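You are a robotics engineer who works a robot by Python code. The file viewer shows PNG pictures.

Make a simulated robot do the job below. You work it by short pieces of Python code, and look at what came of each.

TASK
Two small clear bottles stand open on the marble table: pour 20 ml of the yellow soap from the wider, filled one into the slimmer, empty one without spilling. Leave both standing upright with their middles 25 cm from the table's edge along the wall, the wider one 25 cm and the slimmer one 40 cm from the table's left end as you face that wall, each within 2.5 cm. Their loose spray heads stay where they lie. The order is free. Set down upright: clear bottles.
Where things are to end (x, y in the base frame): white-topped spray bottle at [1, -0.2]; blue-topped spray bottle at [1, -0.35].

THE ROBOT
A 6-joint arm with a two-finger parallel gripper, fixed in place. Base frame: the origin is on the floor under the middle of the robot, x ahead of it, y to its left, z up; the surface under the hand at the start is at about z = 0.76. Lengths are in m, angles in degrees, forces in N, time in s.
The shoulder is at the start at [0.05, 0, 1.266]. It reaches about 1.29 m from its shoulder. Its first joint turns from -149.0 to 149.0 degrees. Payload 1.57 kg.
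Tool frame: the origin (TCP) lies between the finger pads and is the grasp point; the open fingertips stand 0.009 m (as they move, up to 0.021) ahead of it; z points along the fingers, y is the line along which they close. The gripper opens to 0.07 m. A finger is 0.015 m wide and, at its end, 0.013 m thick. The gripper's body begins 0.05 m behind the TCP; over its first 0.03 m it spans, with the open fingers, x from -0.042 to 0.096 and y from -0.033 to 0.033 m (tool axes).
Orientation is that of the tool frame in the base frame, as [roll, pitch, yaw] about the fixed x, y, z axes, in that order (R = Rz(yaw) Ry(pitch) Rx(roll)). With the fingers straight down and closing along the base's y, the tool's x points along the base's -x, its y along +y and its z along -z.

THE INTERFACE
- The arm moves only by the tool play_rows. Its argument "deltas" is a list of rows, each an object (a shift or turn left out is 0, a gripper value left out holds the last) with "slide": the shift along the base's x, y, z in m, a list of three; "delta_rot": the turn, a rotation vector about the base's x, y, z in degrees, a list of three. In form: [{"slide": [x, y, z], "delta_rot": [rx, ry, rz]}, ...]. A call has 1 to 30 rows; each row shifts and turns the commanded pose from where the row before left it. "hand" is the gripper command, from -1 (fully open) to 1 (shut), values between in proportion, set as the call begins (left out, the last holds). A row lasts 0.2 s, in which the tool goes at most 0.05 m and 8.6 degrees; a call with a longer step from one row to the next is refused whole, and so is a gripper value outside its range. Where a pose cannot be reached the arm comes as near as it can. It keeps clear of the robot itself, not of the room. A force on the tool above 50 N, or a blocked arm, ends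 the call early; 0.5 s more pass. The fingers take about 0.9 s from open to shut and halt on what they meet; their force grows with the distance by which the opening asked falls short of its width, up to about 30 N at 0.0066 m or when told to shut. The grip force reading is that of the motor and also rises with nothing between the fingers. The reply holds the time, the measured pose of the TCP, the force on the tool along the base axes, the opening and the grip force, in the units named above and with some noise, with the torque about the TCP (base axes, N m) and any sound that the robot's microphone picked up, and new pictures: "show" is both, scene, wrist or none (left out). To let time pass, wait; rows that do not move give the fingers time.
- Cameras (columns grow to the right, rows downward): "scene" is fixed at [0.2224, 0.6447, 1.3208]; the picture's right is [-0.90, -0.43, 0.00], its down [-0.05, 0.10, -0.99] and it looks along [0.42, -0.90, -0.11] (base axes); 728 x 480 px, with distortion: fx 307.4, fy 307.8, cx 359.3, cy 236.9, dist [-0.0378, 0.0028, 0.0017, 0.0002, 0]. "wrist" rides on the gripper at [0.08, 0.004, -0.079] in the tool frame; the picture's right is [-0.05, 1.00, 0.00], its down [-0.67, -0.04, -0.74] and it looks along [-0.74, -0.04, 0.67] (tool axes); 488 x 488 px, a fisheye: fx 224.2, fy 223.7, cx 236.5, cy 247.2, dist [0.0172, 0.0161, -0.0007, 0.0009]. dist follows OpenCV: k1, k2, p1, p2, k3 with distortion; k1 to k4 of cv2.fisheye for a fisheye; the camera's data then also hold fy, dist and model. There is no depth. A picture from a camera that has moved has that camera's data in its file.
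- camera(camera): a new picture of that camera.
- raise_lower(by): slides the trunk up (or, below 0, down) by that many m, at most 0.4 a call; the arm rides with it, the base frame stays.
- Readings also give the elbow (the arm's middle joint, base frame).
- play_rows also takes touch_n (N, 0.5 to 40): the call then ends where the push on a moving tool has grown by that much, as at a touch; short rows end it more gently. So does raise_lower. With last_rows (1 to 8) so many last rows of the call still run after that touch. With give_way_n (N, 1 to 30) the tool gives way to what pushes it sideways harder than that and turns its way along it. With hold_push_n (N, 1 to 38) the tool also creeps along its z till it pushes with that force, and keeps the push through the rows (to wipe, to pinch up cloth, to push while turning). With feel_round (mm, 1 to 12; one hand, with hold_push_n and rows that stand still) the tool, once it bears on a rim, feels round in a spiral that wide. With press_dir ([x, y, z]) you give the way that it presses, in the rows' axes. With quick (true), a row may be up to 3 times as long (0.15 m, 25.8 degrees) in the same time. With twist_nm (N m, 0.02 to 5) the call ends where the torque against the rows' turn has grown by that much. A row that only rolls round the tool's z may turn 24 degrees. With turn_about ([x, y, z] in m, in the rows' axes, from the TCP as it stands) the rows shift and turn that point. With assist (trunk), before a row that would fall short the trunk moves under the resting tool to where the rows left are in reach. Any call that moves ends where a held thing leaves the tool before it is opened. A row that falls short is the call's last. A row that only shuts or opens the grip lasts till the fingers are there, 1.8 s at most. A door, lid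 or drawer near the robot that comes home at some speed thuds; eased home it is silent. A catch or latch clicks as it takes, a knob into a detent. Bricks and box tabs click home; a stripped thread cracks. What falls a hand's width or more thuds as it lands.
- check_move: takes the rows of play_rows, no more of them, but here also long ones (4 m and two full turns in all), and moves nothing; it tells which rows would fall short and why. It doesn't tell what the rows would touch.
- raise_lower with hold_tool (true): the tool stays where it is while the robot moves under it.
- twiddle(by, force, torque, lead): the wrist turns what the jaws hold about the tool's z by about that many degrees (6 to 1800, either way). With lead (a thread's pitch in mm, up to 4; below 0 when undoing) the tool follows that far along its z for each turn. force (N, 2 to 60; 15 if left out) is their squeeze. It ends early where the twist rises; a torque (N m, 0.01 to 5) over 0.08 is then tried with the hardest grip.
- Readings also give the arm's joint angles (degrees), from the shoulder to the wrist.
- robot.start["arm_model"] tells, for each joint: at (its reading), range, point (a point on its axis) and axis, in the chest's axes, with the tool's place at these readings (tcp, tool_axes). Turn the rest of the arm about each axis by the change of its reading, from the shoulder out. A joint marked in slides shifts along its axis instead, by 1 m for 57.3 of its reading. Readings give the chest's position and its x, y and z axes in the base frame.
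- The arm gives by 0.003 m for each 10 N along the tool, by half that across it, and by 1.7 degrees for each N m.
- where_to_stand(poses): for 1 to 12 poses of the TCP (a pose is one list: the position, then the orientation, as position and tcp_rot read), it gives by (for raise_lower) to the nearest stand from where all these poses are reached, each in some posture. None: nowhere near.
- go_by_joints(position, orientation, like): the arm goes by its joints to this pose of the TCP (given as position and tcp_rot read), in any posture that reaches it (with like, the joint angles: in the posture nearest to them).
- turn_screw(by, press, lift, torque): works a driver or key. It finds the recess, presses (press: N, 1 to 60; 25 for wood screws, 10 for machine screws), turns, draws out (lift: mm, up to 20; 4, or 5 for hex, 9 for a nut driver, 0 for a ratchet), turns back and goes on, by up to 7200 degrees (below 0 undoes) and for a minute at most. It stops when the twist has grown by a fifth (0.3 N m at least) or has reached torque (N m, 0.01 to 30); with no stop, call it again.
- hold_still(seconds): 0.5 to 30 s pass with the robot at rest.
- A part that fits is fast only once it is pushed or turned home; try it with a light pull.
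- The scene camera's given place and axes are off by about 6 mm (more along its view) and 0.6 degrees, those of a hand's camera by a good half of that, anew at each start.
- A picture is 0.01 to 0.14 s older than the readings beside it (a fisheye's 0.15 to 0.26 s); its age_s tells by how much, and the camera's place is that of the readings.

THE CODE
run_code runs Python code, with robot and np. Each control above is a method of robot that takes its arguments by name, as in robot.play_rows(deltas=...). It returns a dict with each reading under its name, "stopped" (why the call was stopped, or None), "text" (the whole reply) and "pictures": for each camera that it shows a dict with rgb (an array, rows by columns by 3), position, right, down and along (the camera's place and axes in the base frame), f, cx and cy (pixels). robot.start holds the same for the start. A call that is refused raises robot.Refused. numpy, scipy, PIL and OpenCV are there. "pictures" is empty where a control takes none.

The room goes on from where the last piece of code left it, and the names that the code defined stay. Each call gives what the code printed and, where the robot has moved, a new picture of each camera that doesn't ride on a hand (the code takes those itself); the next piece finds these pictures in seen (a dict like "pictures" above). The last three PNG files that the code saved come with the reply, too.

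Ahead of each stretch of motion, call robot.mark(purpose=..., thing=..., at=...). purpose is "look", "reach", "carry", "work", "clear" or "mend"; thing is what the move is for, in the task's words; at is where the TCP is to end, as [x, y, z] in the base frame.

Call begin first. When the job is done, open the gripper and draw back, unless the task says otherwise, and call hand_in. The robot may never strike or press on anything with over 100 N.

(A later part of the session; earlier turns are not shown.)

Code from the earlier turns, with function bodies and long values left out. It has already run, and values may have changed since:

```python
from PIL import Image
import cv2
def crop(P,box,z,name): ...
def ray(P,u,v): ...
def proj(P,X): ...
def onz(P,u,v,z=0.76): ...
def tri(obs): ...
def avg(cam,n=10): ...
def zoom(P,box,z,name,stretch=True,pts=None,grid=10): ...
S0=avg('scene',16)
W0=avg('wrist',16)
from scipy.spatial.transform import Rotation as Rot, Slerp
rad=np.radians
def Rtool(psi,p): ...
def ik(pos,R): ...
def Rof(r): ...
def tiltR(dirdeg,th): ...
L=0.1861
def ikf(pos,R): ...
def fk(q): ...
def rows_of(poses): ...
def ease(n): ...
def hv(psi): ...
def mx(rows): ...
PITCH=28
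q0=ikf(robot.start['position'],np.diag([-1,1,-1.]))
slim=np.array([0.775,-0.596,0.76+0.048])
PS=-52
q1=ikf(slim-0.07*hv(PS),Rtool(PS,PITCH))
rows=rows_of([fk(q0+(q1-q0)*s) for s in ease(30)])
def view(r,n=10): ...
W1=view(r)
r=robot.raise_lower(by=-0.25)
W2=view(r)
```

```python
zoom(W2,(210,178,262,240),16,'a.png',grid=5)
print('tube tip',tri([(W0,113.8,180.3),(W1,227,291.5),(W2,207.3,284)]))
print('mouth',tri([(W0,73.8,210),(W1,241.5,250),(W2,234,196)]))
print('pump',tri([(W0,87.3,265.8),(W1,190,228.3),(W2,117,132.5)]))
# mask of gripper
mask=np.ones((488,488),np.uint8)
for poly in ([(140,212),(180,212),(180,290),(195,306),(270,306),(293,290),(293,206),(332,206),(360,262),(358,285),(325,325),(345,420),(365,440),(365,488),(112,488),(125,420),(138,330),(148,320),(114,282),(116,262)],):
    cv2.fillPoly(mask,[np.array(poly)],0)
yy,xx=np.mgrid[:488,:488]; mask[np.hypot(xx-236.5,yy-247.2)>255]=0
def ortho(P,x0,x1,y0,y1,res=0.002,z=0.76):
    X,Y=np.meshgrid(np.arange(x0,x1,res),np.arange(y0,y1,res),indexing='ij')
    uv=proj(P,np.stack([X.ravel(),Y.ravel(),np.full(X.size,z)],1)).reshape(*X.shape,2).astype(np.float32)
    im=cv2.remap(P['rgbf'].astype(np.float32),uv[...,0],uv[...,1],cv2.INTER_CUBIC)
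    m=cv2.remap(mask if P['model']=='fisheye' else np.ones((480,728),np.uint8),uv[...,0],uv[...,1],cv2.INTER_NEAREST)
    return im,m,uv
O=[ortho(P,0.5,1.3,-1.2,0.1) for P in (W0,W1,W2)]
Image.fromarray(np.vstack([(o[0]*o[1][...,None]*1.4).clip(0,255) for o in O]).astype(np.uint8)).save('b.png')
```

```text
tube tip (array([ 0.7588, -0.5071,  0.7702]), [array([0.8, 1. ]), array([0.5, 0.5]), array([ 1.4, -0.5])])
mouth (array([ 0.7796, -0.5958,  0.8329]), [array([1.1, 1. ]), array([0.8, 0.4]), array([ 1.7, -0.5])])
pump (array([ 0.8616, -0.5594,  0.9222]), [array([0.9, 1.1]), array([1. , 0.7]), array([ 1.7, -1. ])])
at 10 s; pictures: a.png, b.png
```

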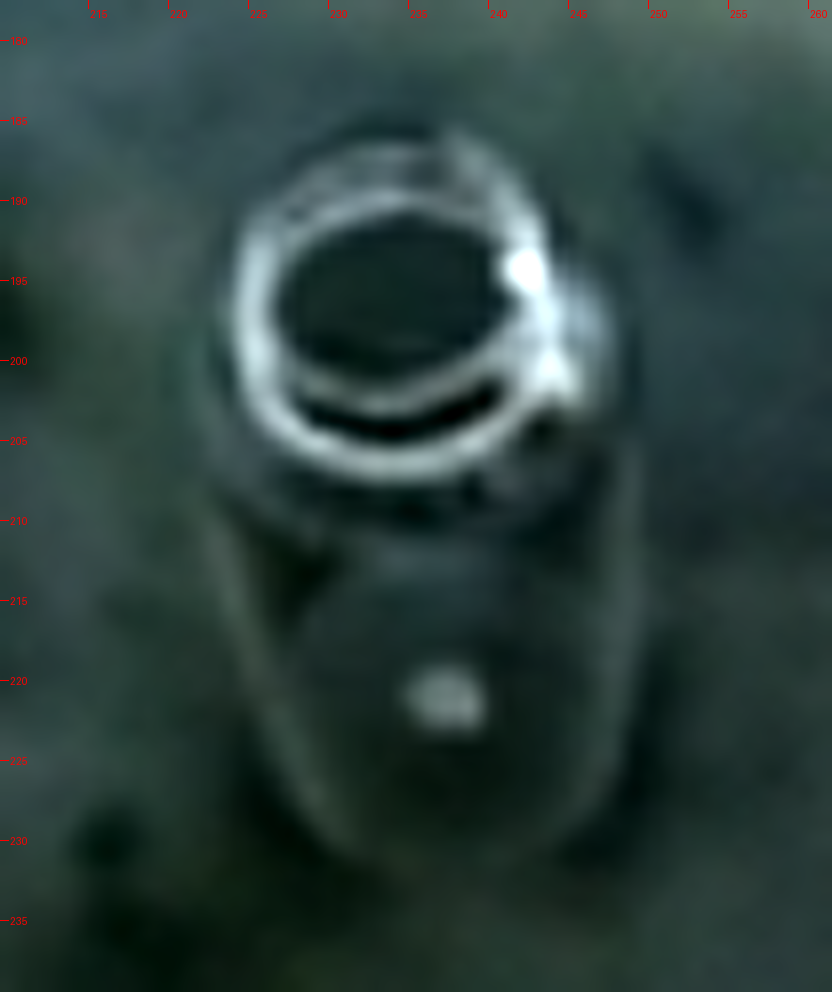

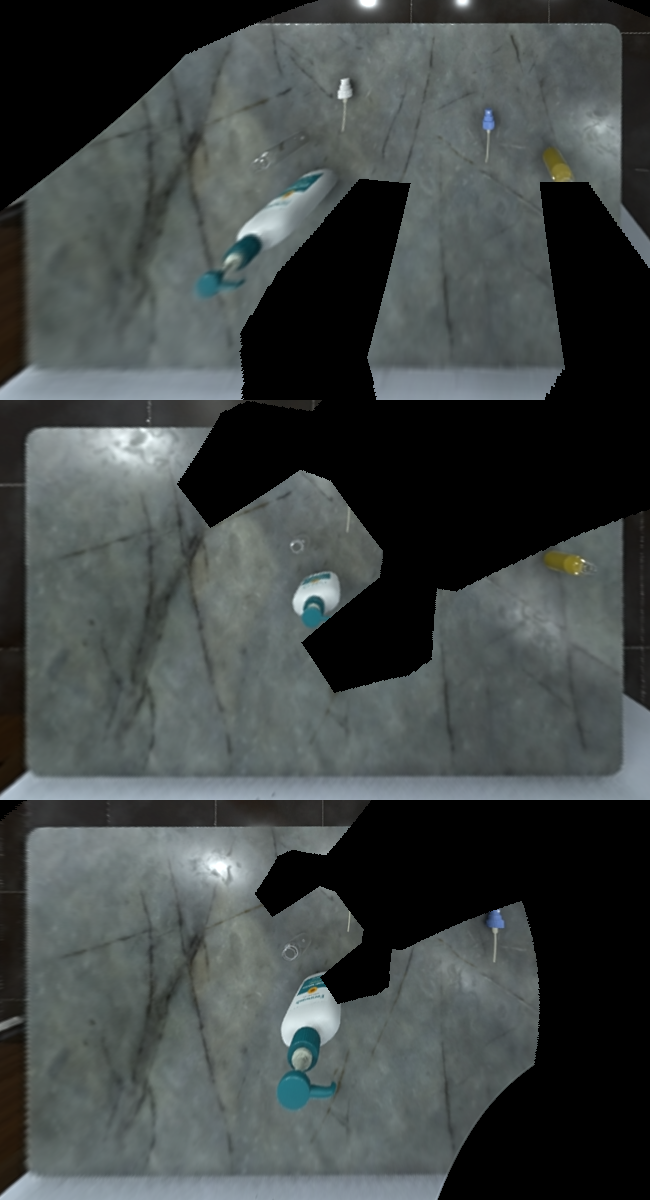

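```python
from scipy.optimize import least_squares
def Rc(P):
    M=np.stack([P['right'],P['down'],P['along']],1); u,_,v=np.linalg.svd(M); return u@v
def corr(P,c,e=np.zeros(6)):
    # c: shift (camera axes, m), rotvec (camera axes), f scale, dcx, dcy
    Q=dict(P); R=Rc(P); Q['position']=P['position']+R@c[:3]+e[:3]
    R=Rot.from_rotvec(e[3:]).as_matrix()@R@Rot.from_rotvec(c[3:6]).as_matrix()
    Q['right'],Q['down'],Q['along']=R.T; Q['f']=P['f']*(1+c[6]);Q['fy']=P['fy']*(1+c[6]);Q['cx']=P['cx']+c[7];Q['cy']=P['cy']+c[8]
    return Q
def rays(P,uv):
    uv=np.atleast_2d(np.array(uv,float))
    if P['model']!='fisheye': return np.array([ray(P,*p) for p in uv])
    x=(uv[:,0]-P['cx'])/P['f']; y=(uv[:,1]-P['cy'])/P['fy']; rd=np.hypot(x,y); th=rd.copy(); k=P['dist']
    for i in range(12): th=rd/(1+k[0]*th**2+k[1]*th**4+k[2]*th**6+k[3]*th**8)
    return np.stack([x/rd*np.sin(th),y/rd*np.sin(th),np.cos(th)],1)@Rc(P).T
def onzs(P,uv,z):
    d=rays(P,uv); return P['position']+d*((z-P['position'][2])/d[:,2])[:,None]
def match(A,B,z=0.76,res=0.002,box=(0.57,1.23,-1.12,0.03),h=14,sr=7,thr=0.75):
    out=[];ims=[]
    for P in (A,B):
        im,m,uv=ortho(P,*box,res,z); g=np.log(im.mean(2).clip(1,None)); g=cv2.GaussianBlur(g,(0,0),1.2)-cv2.GaussianBlur(g,(0,0),5); ims.append((g,m,uv))
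    (a,ma,ua),(b,mb,ub)=ims; H=h+sr
    for i in range(H,a.shape[0]-H-1,h):
        for j in range(H,a.shape[1]-H-1,h):
            if not(ma[i-H:i+H,j-H:j+H].all() and mb[i-H:i+H,j-H:j+H].all()): continue
            t=a[i-h:i+h+1,j-h:j+h+1]
            if t.std()>0.07: continue
            c=cv2.matchTemplate(b[i-H:i+H+1,j-H:j+H+1],t,cv2.TM_CCOEFF_NORMED); k,l=np.unravel_index(c.argmax(),c.shape)
            if c[k,l]<thr or min(k,l)<1 or max(k,l)>=2*sr: continue
            g=np.array([c[k+1,l]-c[k-1,l],c[k,l+1]-c[k,l-1]])/2
            xy=(c[k+1,l+1]+c[k-1,l-1]-c[k+1,l-1]-c[k-1,l+1])/4
            Hs=np.array([[c[k+1,l]+c[k-1,l]-2*c[k,l],xy],[xy,c[k,l+1]+c[k,l-1]-2*c[k,l]]])
            if np.linalg.eigvalsh(-Hs)[0]<0.025: continue
            d=-np.linalg.solve(Hs,g)+[k-sr,l-sr]
            X=[box[0]+(i+d[0])*res,box[2]+(j+d[1])*res,z]
            out.append([*ua[i,j],*proj(B,X)[0]])
    return np.array(out).reshape(-1,4)
def bundle(V,M,sp=0.0005,sa=0.1,sf=0.003,sc=1.0):
    n=len(V)
    def f(x):
        c=x[:9];z=x[9];E=x[10:].reshape(n,6); Q=[corr(P,c,e) for P,e in zip(V,E)]; o=[]
        for (i,j),m in M.items():
            if len(m)==0: continue
            X=(onzs(Q[i],m[:,:2],z)+onzs(Q[j],m[:,2:],z))/2
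            o+= [(proj(Q[i],X)-m[:,:2]).ravel()/0.2,(proj(Q[j],X)-m[:,2:]).ravel()/0.2]
        o=np.concatenate(o); f.med=np.median(abs(o))*0.2
        o=np.sign(o)*np.sqrt(2*np.log1p(o*o/2))
        return np.concatenate([o,c/[.003,.003,.003,.007,.007,.007,sf,sc,sc],(E/([sp]*3+[rad(sa)]*3)).ravel()])
    x0=np.zeros(10+6*n);x0[9]=0.76
    s=least_squares(f,x0,x_scale='jac'); sd=np.sqrt(np.diag(np.linalg.inv(s.jac.T@s.jac))); f(s.x)
    print('med',f.med,'c',s.x[:9],'z',s.x[9],'\nsd',sd[:10]); print(s.x[10:].reshape(n,6))
    return s.x[:9],s.x[9],s.x[10:].reshape(n,6)
V=[W0,W1,W2]; M={(i,j):match(V[i],V[j]) for i in range(3) for j in range(i+1,3)}; print({k:len(v) for k,v in M.items()})
C,ZT,E=bundle(V,M)
Q=[corr(P,C,e) for P,e in zip(V,E)]
print('tube tip',tri([(Q[0],113.8,180.3),(Q[1],227,291.5),(Q[2],207.3,284)]))
print('mouth',tri([(Q[0],73.8,210),(Q[1],241.5,250),(Q[2],234,195)]))
print('base',onz(Q[2],237,221.5,ZT))
```

```text
{(0, 1): 148, (0, 2): 167, (1, 2): 247}
med 0.022663508714956038 c [ 0.001   0.0012  0.0006 -0.002   0.0022  0.0061 -0.0004 -0.0534 -0.4946] z 0.7586390596408629 
sd [0.0009 0.001  0.0028 0.0014 0.0014 0.0025 0.0011 0.29   0.2585 0.0027]
[[-0.      0.      0.0001  0.0001 -0.0006  0.0005]
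 [-0.0002  0.0003 -0.0001  0.0001  0.0004  0.0004]
 [ 0.0002 -0.0003 -0.     -0.0001 -0.0011 -0.0009]]
tube tip (array([ 0.7576, -0.5051,  0.7712]), [array([-0.2, -0.2]), array([-0.4, -0.1]), array([0.1, 0.1])])
mouth (array([ 0.7778, -0.5937,  0.8342]), [array([-0.1,  0. ]), array([-0.1, -0.2]), array([0.1, 0.7])])
base [ 0.7781 -0.593   0.7586]
at 10 s; pictures: none, as the robot has not moved
```

```python
cur=q1.copy(); cur[2]-=0.25
def hand(w): return 1-w/0.035
def line(a,b,n):
    sl=Slerp([0,1],Rot.from_matrix([a[1],b[1]]))
    return [(a[0]+(b[0]-a[0])*s,sl(s).as_matrix()) for s in ease(n)]
a=fk(cur); b=(np.array([0.778,-0.5935,a[0][2]]),a[1])
r=robot.play_rows(deltas=rows_of(line(a,b,6)),hand=hand(0.05)); print(r['text']); cur=ikf(*b)
W3=view(r)
zoom(W3,(0,0,488,488),2,'a.png',grid=50,pts=proj(corr(W3,C),[[*r['position'][:2],z] for z in (0.76,0.80,0.84,0.93)]))
zoom(W3,(205,235,270,300),14,'b.png',grid=5,pts=proj(corr(W3,C),[[*r['position'][:2],z] for z in (0.76,0.80,0.84,0.93)]))
```

```text
t: 11.4
position: [0.7772, -0.5936, 0.9297]
tcp_rot: [-179.5, -61.7, -52.5]
wrist_force: [-0.3, -0.5, 0.6]
moment: [0.03, 0.01, 0.03]
gripper_width: 0.0497
finger_force: 0.0
joint angles: [36.5, 0.0, 8.7, 8.5, -26.5, -31.9, -149.3]
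elbow: [0.5958, -0.406, 1.0184]
joints allow a turn about the tool's z of: [320.0, -20.0]
trunk travel left (down, up): [-0.511, 0.459]
chest position: [0.001, 0.0005, 1.0165]
chest axes: [[1.0, 0.0, -0.0001], [0.0, 1.0, 0.0], [0.0001, 0.0, 1.0]]
at 11 s; pictures: scene, a.png, b.png
```

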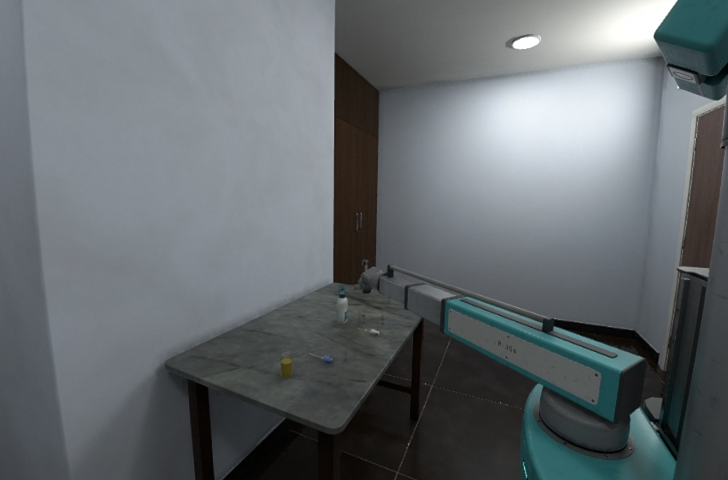

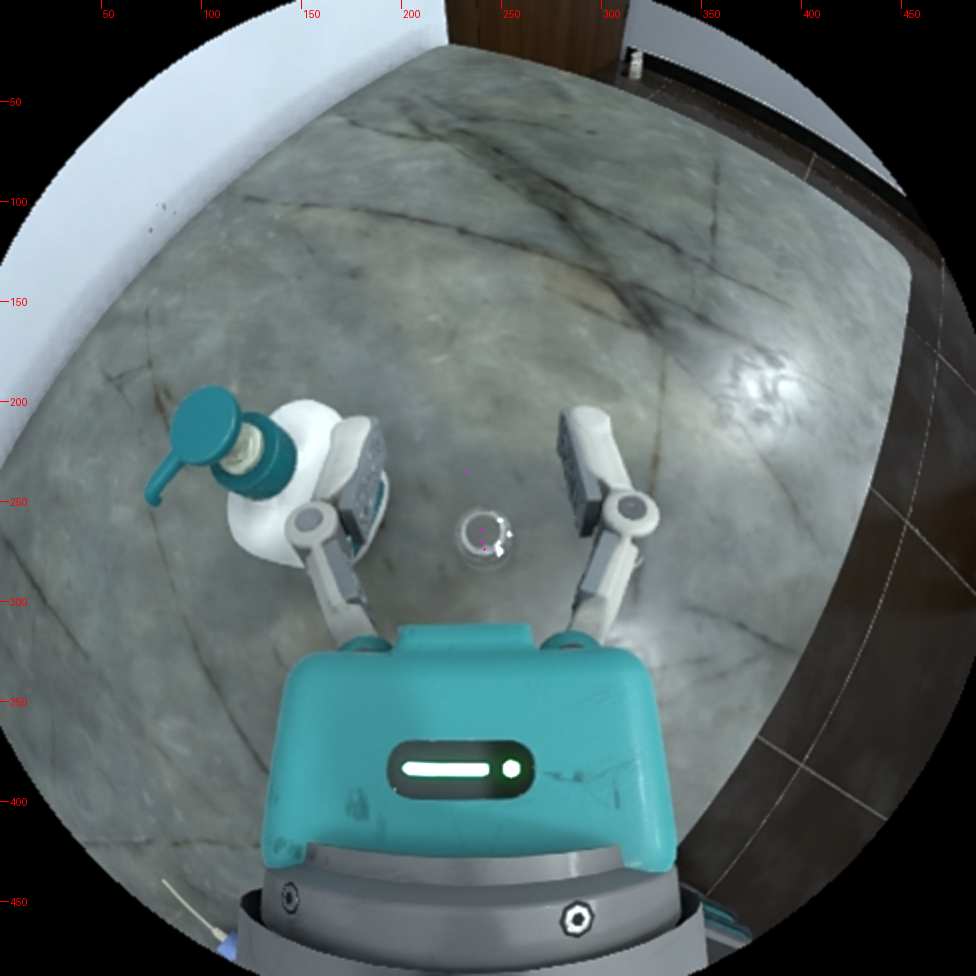

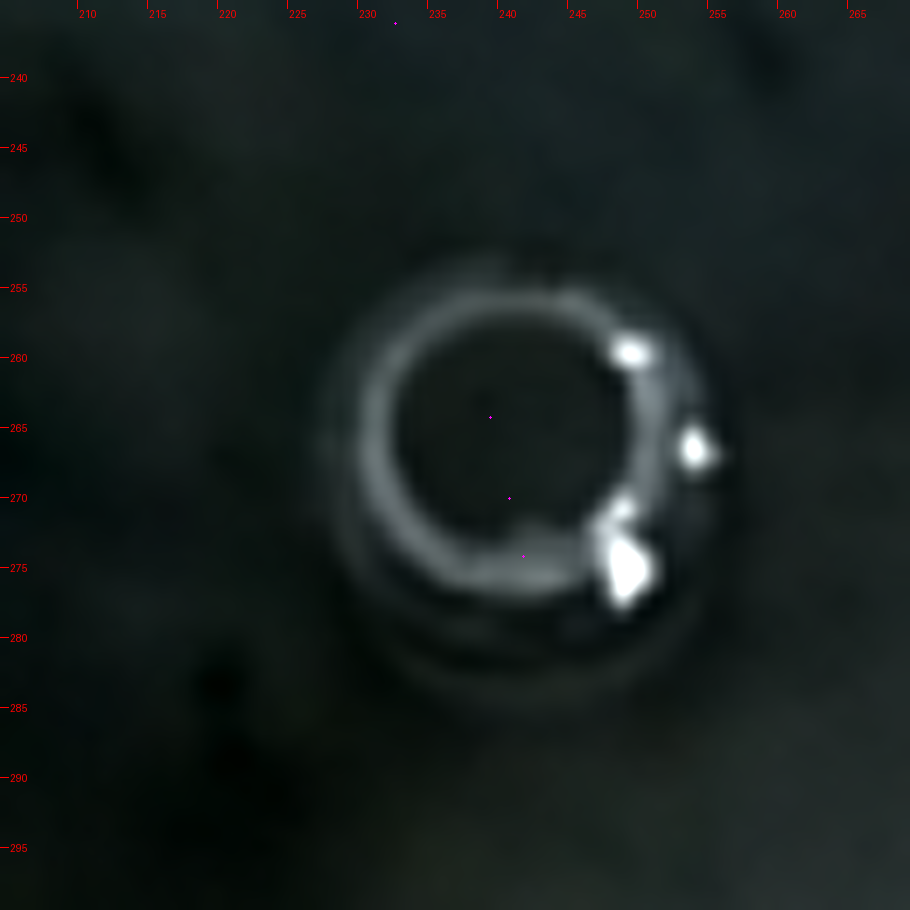

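```python
r=robot.raise_lower(by=-0.127); print(r['text']); cur[2]-=0.127
W4=view(r)
zoom(W4,(0,0,488,488),2,'a.png',grid=50)
zoom(W4,(170,170,300,290),8,'b.png',grid=10,pts=proj(corr(W4,C),[[*r['position'][:2],z] for z in (0.76,0.80,0.84)]))
```

```text
t: 13.4
position: [0.7782, -0.5937, 0.8022]
tcp_rot: [-180.0, -62.0, -52.2]
wrist_force: [-0.2, 0.5, 0.0]
moment: [-0.03, 0.04, 0.0]
gripper_width: 0.0497
finger_force: 0.0
joint angles: [36.5, 0.0, 8.7, 8.5, -26.9, -31.8, -149.2]
elbow: [0.598, -0.4022, 0.889]
trunk travel left (down, up): [-0.384, 0.586]
chest position: [0.0, 0.0003, 0.8898]
chest axes: [[1.0, 0.0, -0.0002], [0.0, 1.0, 0.0001], [0.0002, -0.0001, 1.0]]
at 13 s; pictures: scene, a.png, b.png
```

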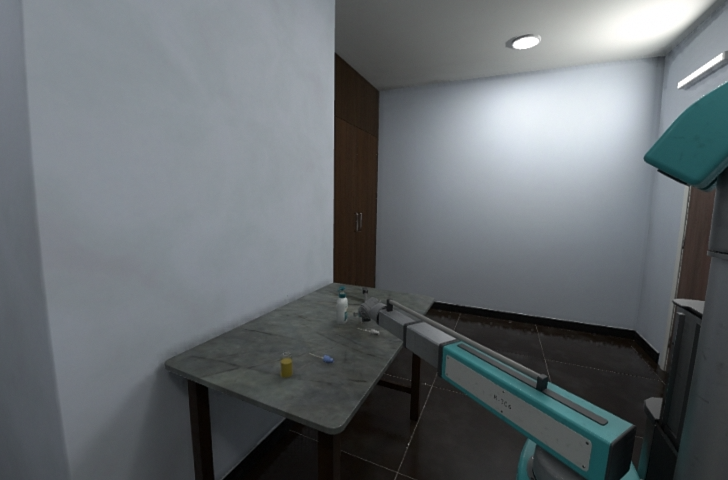

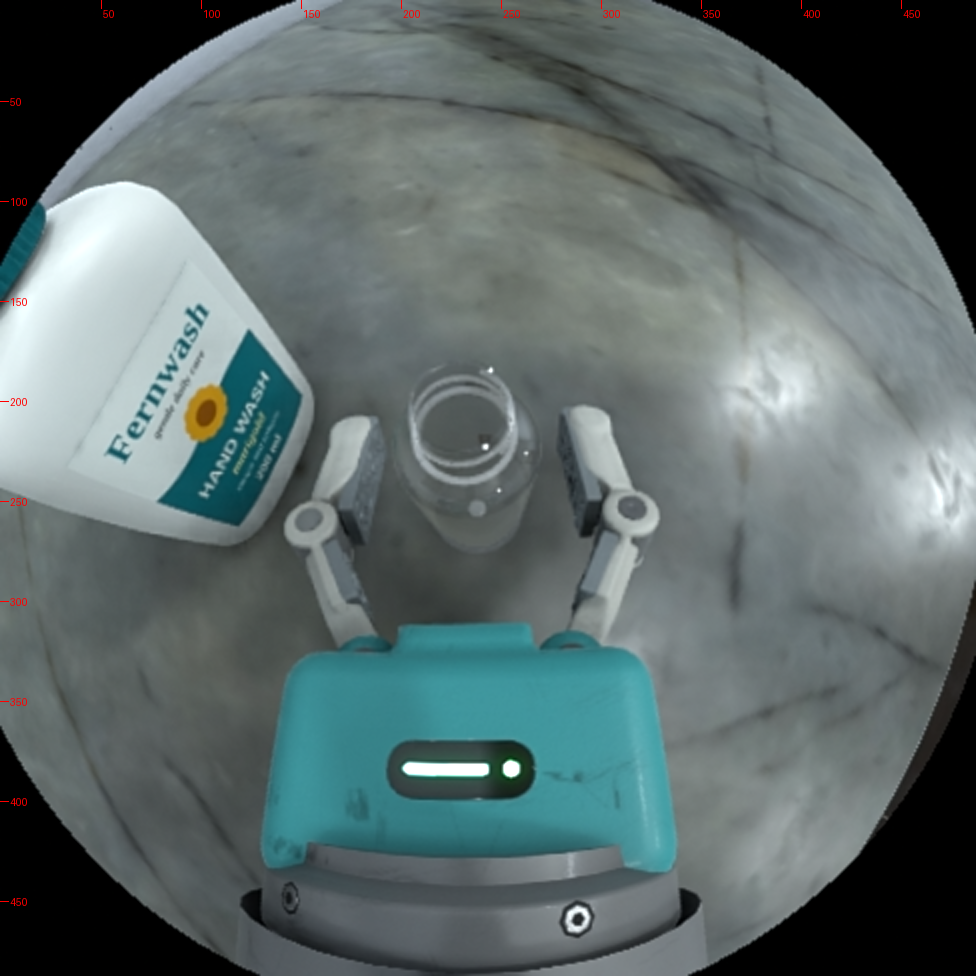

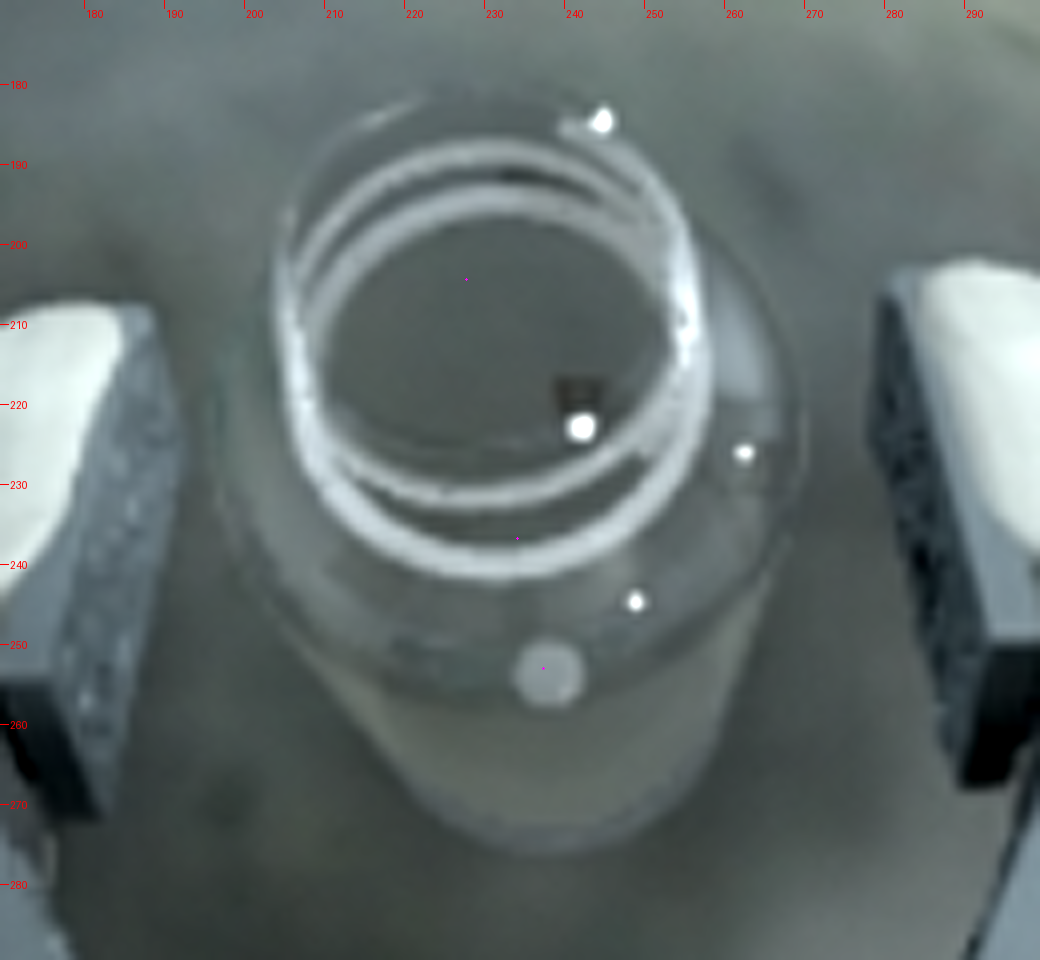

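```python
cv2.fillPoly(mask,[np.array([(155,200),(197,200),(197,310),(135,310)])],0); cv2.fillPoly(mask,[np.array([(274,196),(312,196),(335,310),(274,310)])],0)
V=[W0,W1,W2,W3,W4]
for j in (3,4):
    for i in range(j):
        M[(i,j)]=match(corr(V[i],C),corr(V[j],C),z=ZT) if j==3 else match(corr(V[i],C),corr(V[j],C),z=ZT,res=0.0013,box=(0.57,1.05,-0.9,-0.3))
print({k:len(v) for k,v in M.items()})
C,ZT,E=bundle(V,M)
Q=[corr(P,C,e) for P,e in zip(V,E)]
print('base dot',tri([(Q[0],88.5,190),(Q[2],237.3,221.3),(Q[4],238.1,253.7)]))
print('mouth',tri([(Q[0],73.5,210.5),(Q[2],233.8,193.5),(Q[3],241,265.3),(Q[4],229.3,203.5)]))
def circ(c,rr,n=48,ax=np.array([0,0,1.])):
    t=np.linspace(0,2*np.pi,n,endpoint=False); e1=np.cross(ax,[0.3,0.9,0.1]);e1/=np.linalg.norm(e1);e2=np.cross(ax,e1)
    return np.array(c)+rr*(np.outer(np.cos(t),e1)+np.outer(np.sin(t),e2))
def zoomc(P,box,z,name,pts=None,grid=10,sig=6,gain=5):
    a=P['rgbf'].astype(np.float32); Pp=dict(P); Pp['rgbf']=128+110*np.tanh((a-cv2.GaussianBlur(a,(0,0),sig))*gain/110); zoom(Pp,box,z,name,False,pts,grid)
zoomc(W4,(185,170,280,285),9,'a.png',sig=3,gain=10)
```

```text
{(0, 1): 148, (0, 2): 167, (1, 2): 247, (0, 3): 124, (1, 3): 248, (2, 3): 312, (0, 4): 114, (1, 4): 114, (2, 4): 179, (3, 4): 150}
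med 0.02017425026190267 c [ 0.0006  0.0009  0.0004 -0.0026  0.0012  0.0052 -0.0004 -0.3842 -0.1942] z 0.757912352163638 
sd [0.0008 0.0009 0.0028 0.001  0.001  0.0019 0.0006 0.1717 0.1665 0.0026]
[[ 0.0001 -0.     -0.0001 -0.0006 -0.0014  0.0006]
 [-0.0005  0.0002  0.0001 -0.0007  0.0005  0.0005]
 [-0.0001 -0.0009 -0.0004 -0.0002 -0.0009 -0.0007]
 [ 0.0008  0.0006  0.0006  0.0002  0.0003  0.0004]
 [-0.0003  0.     -0.0002 -0.     -0.0009 -0.0014]]
base dot (array([ 0.7777, -0.5939,  0.7599]), [array([0. , 0.1]), array([0. , 0.1]), array([ 0.2, -0. ])])
mouth (array([ 0.7784, -0.5947,  0.8361]), [array([-0.3,  0.4]), array([-0.1,  0.9]), array([-0.3, -1.6]), array([0.8, 3.6])])
at 13 s; pictures: a.png
```

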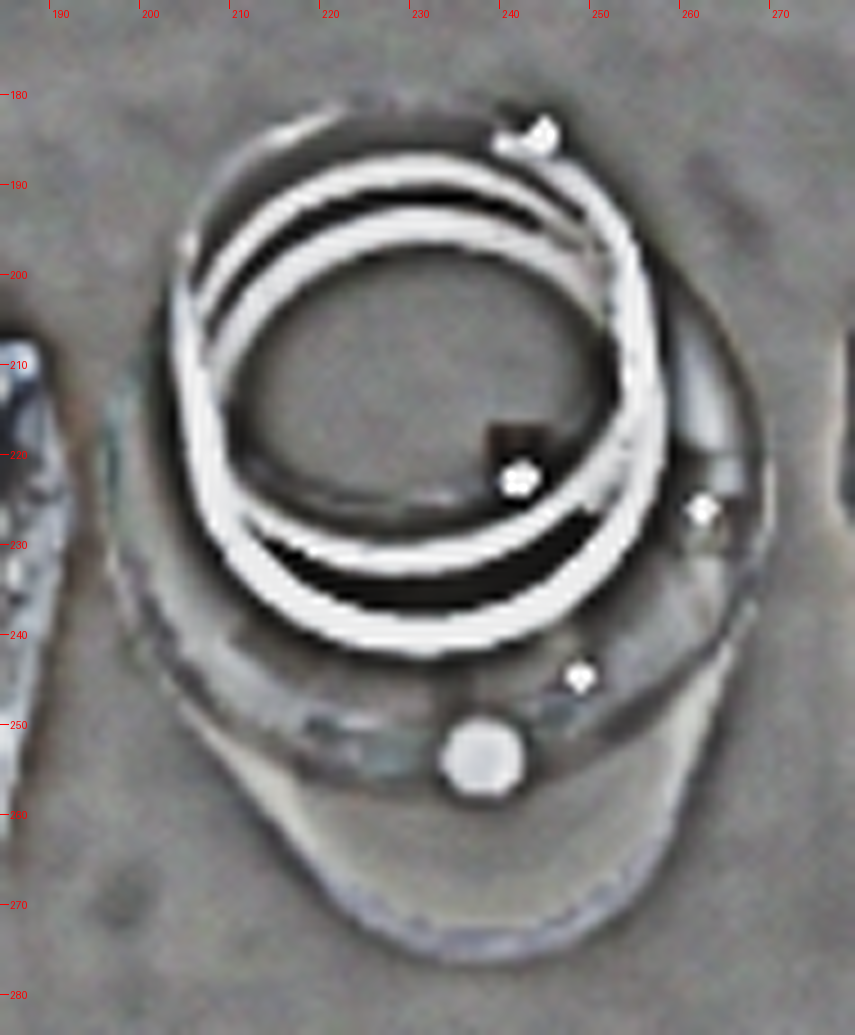

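```python
sb=np.array([0.7777,-0.5939])
def fitring(P,uv,xy):
    def f(x): return np.linalg.norm(onzs(P,uv,x[0])[:,:2]-xy,axis=1)-x[1]
    s=least_squares(f,[0.82,0.01]); return s.x,s.fun*1000
print('rim',fitring(Q[4],[(205.3,197),(209,190),(216,184.3),(222,181.8),(231,180.8),(244.7,184.3),(242,222.7),(232,225.3),(223,224.7)],sb))
print('shoulder',fitring(Q[4],[(270,225),(269.6,218),(267,237),(196,222),(197,232),(199,209),(265,206),(230,257.5)],sb))
X=onzs(Q[4],[(238,276.3),(225,272),(250,272.3),(256,265.5)],ZT+0.003); print(np.linalg.norm(X[:,:2]-sb,axis=1))
def silr(P,uv,xy):
    d=rays(P,uv)[:,:2]; d/=np.linalg.norm(d,axis=1)[:,None]; o=xy-P['position'][:2]; return d[:,0]*o[1]-d[:,1]*o[0]
print('silhouette',silr(Q[4],[(206,249.5),(212,256.5),(217.5,264),(265,244),(262,252),(259,260)],sb))
r=robot.play_rows(deltas=[{}],hand=hand(0.0255)); print(r['text'])
W5=view(r); zoom(W5,(170,170,300,290),8,'b.png',grid=10)
```

```text
rim (array([0.8428, 0.0084]), array([ 0.0019,  0.0814, -0.0085, -0.0621, -0.1393,  0.163 ,  0.1827,
       -0.0513, -0.1678]))
shoulder (array([0.8243, 0.0153]), array([ 0.1111,  0.0244,  0.209 , -0.0794, -0.09  ,  0.1242, -0.1603,
       -0.1389]))
[0.0157 0.0156 0.0153 0.0147]
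silhouette [-0.0156 -0.0154 -0.0156  0.0154  0.0152  0.0148]
t: 14.2
position: [0.7782, -0.5938, 0.802]
tcp_rot: [-179.9, -62.0, -52.0]
wrist_force: [0.5, 0.0, 0.5]
mean force: [-0.23, -0.26, -0.08]
moment: [-0.01, 0.01, 0.04]
gripper_width: 0.029
finger_force: 14.0
joint angles: [36.5, 0.0, 8.7, 8.5, -26.8, -31.9, -149.2]
elbow: [0.598, -0.4022, 0.889]
joints allow a turn about the tool's z of: [320.0, -20.0]
trunk travel left (down, up): [-0.384, 0.586]
chest position: [-0.0001, 0.0003, 0.8897]
chest axes: [[1.0, 0.0, 0.0], [0.0, 1.0, 0.0], [0.0, 0.0, 1.0]]
at 14 s; pictures: scene, b.png
```

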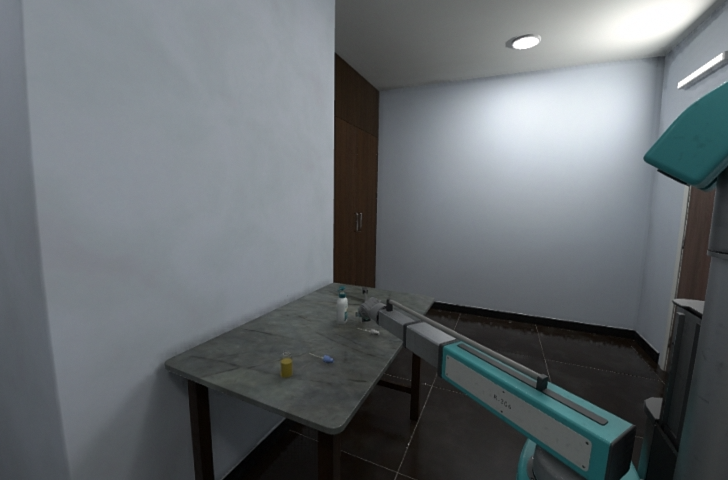

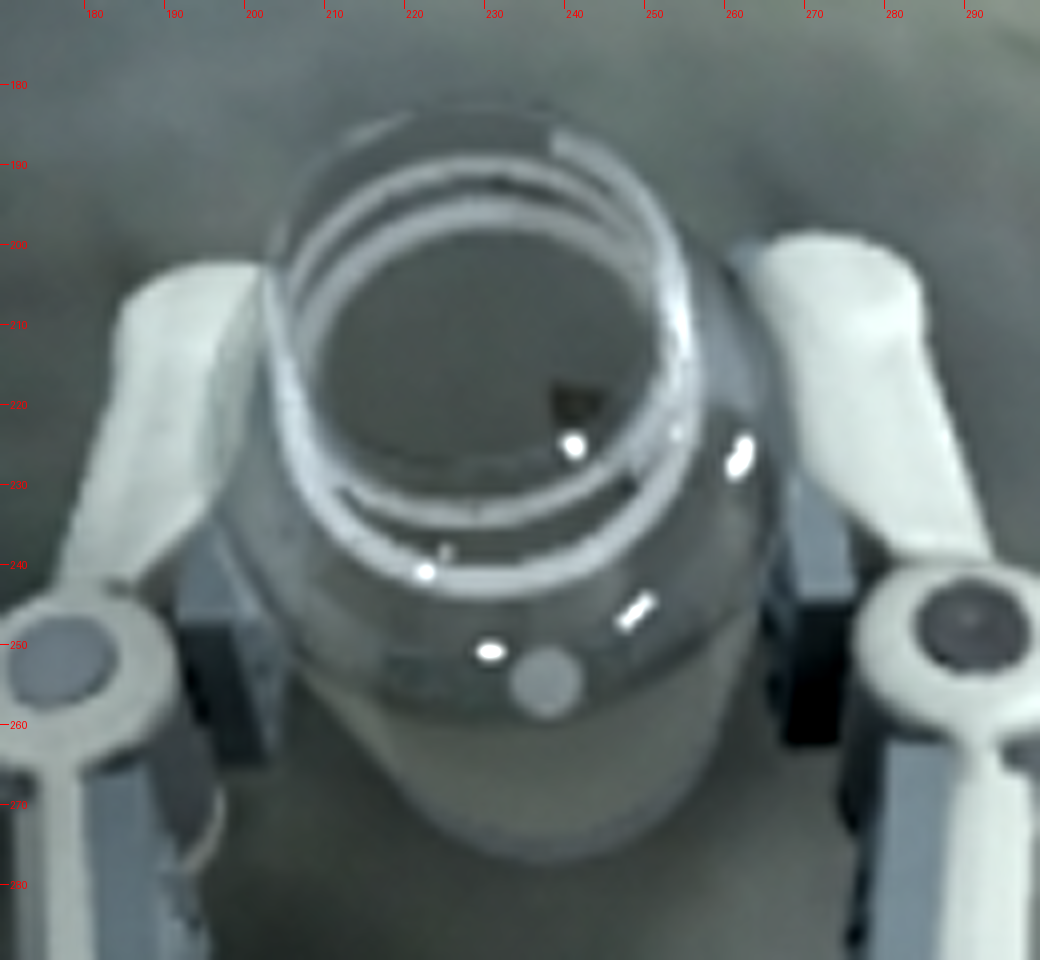

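```python
def bez(a,b,ctrl,n):
    from scipy.special import comb
    Pn=np.array([a[0]]+[[*c,a[0][2]] for c in ctrl]+[b[0]]); k=len(Pn)-1; sl=Slerp([0,1],Rot.from_matrix([a[1],b[1]]))
    return [(sum(comb(k,i)*s**i*(1-s)**(k-i)*Pn[i] for i in range(k+1)),sl(s).as_matrix()) for s in ease(n)]
robot.mark(purpose='carry',thing='slimmer empty bottle',at=[1,-0.35,0.802])
r=robot.raise_lower(by=0.045); print(r['text']); cur[2]+=0.045
a=fk(cur); b=(np.array([1,-0.35,a[0][2]]),Rtool(-35,PITCH))
path=bez(a,b,[(0.745,-0.45),(0.85,-0.36)],18); rows=rows_of(path); print(mx(rows),min(ikf(*p)[5] for p in path))
ck=robot.check_move(deltas=rows)['text']; print(ck)
if ck.startswith('every') and r['stopped'] is None:
    r=robot.play_rows(deltas=rows); print(r['text']); cur=ikf(*b)
    W6=view(r); zoom(W6,(0,0,488,488),2,'a.png',grid=50)
```

```text
t: 15.3
position: [0.7771, -0.5937, 0.8469]
tcp_rot: [-179.9, -62.0, -52.0]
wrist_force: [-0.9, 0.1, 0.0]
moment: [0.03, -0.04, -0.03]
gripper_width: 0.029
finger_force: 14.0
joint angles: [36.5, 0.0, 8.7, 8.5, -26.8, -31.8, -149.3]
elbow: [0.597, -0.4049, 0.9353]
trunk travel left (down, up): [-0.429, 0.541]
chest position: [-0.0004, 0.0013, 0.9358]
chest axes: [[1.0, 0.0, -0.0001], [0.0, 1.0, 0.0], [0.0001, 0.0, 1.0]]
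(np.float64(0.02973866577741994), np.float64(1.4108367626886218)) -149.4472459507691
every row is in reach
t: 19.2
position: [0.9995, -0.3494, 0.8454]
tcp_rot: [-180.0, -62.1, -34.8]
wrist_force: [-0.1, -1.1, 0.5]
moment: [0.02, 0.04, 0.02]
gripper_width: 0.029
finger_force: 13.8
joint angles: [17.5, 0.0, 10.8, 10.6, -29.3, -32.4, -146.3]
elbow: [0.7673, -0.2254, 0.9329]
joints allow a turn about the tool's z of: [320.0, -20.0]
trunk travel left (down, up): [-0.429, 0.541]
chest position: [0.0013, 0.0015, 0.9334]
chest axes: [[1.0, 0.0, -0.0002], [0.0, 1.0, 0.0001], [0.0002, -0.0001, 1.0]]
at 19 s; pictures: scene, a.png
```

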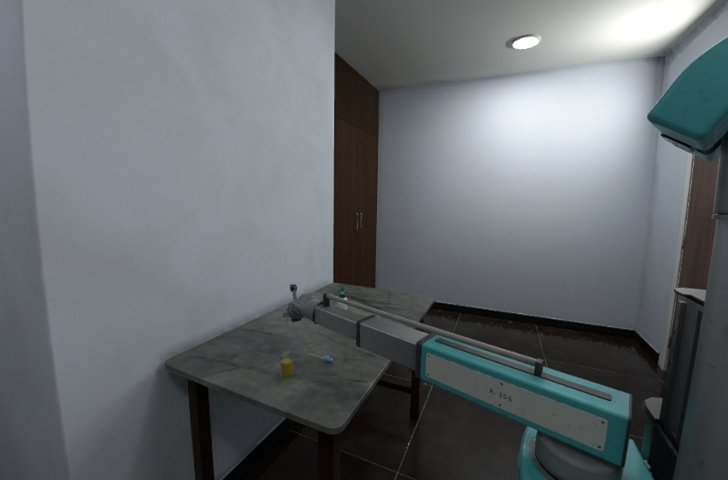

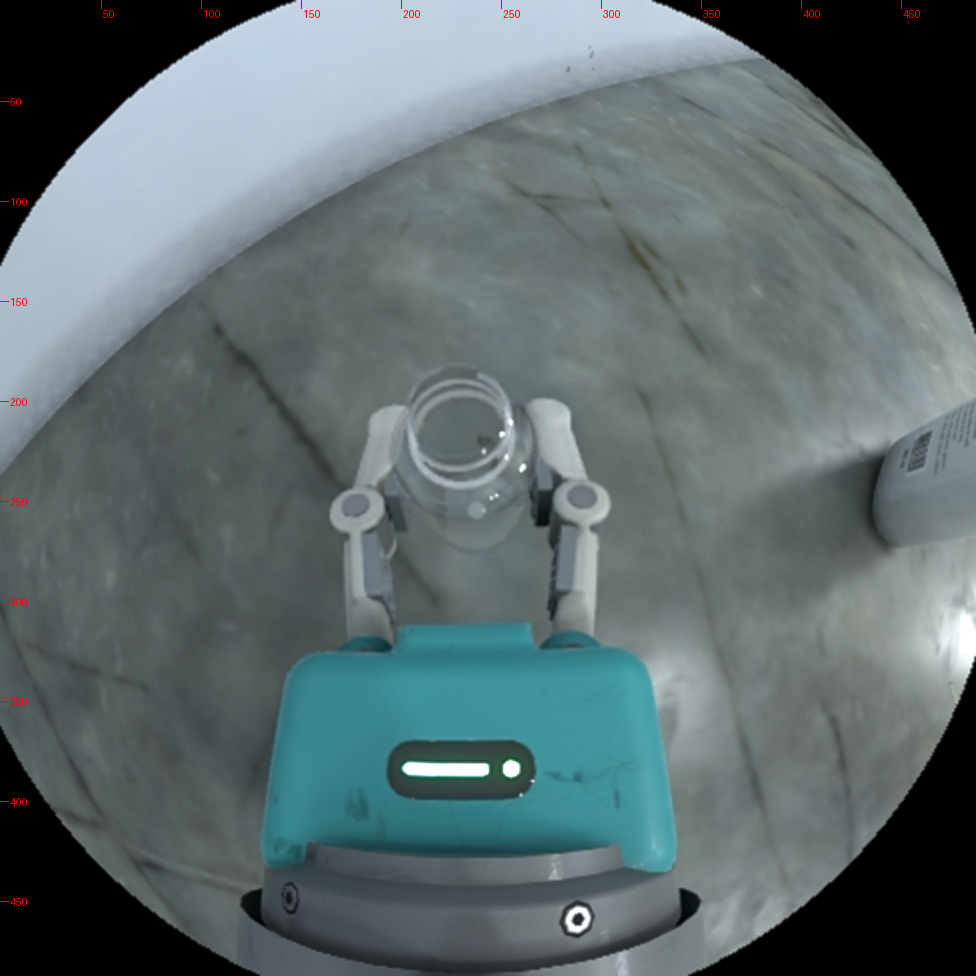

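```python
r=robot.raise_lower(by=-0.045,touch_n=3); print(r['text'])
W7=view(r); zoom(W7,(170,170,300,290),8,'b.png',grid=10)
```

```text
t: 22.0
position: [1.0, -0.3501, 0.8132]
tcp_rot: [-179.9, -62.1, -34.9]
wrist_force: [0.2, -0.6, -0.6]
moment: [0.05, 0.0, -0.03]
gripper_width: 0.0238
finger_force: 0.1
joint angles: [17.5, 0.0, 10.8, 10.6, -29.3, -32.5, -146.3]
elbow: [0.7702, -0.226, 0.9025]
trunk travel left (down, up): [-0.396, 0.574]
chest position: [0.0006, 0.001, 0.9015]
chest axes: [[1.0, 0.0, -0.0002], [0.0, 1.0, 0.0], [0.0002, 0.0, 1.0]]
stopped: the held thing left the tool; the commanded pose is now the measured one
at 22 s; pictures: scene, b.png
```

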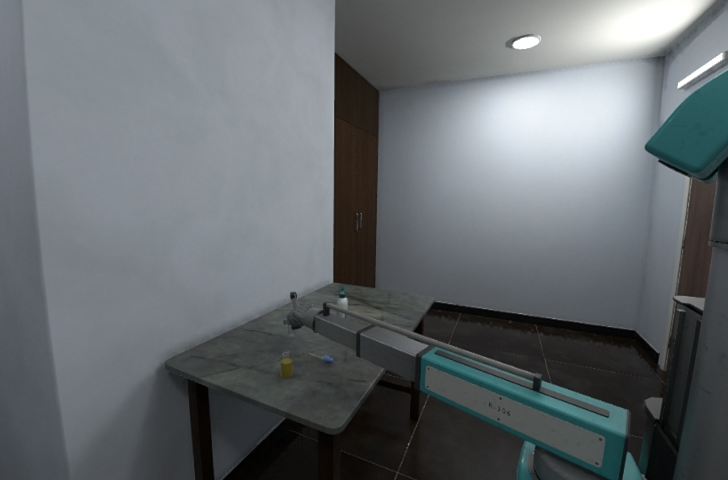

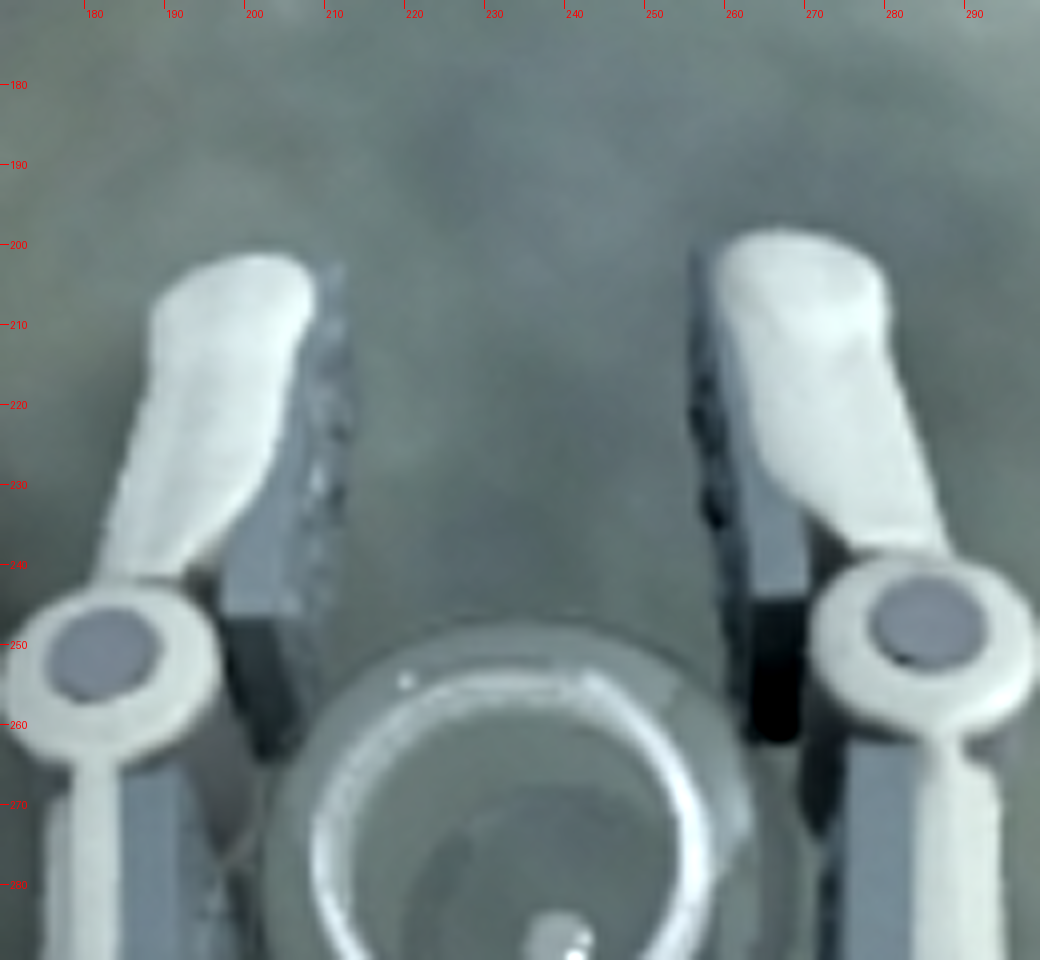

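```python
zoom(W7,(0,0,488,488),2,'a.png',grid=50); zoom(W7,(170,220,300,340),8,'b.png',grid=10); zoom(W6,(170,170,300,290),8,'c.png',grid=10)
```

```text
at 22 s; pictures: a.png, b.png, c.png
```

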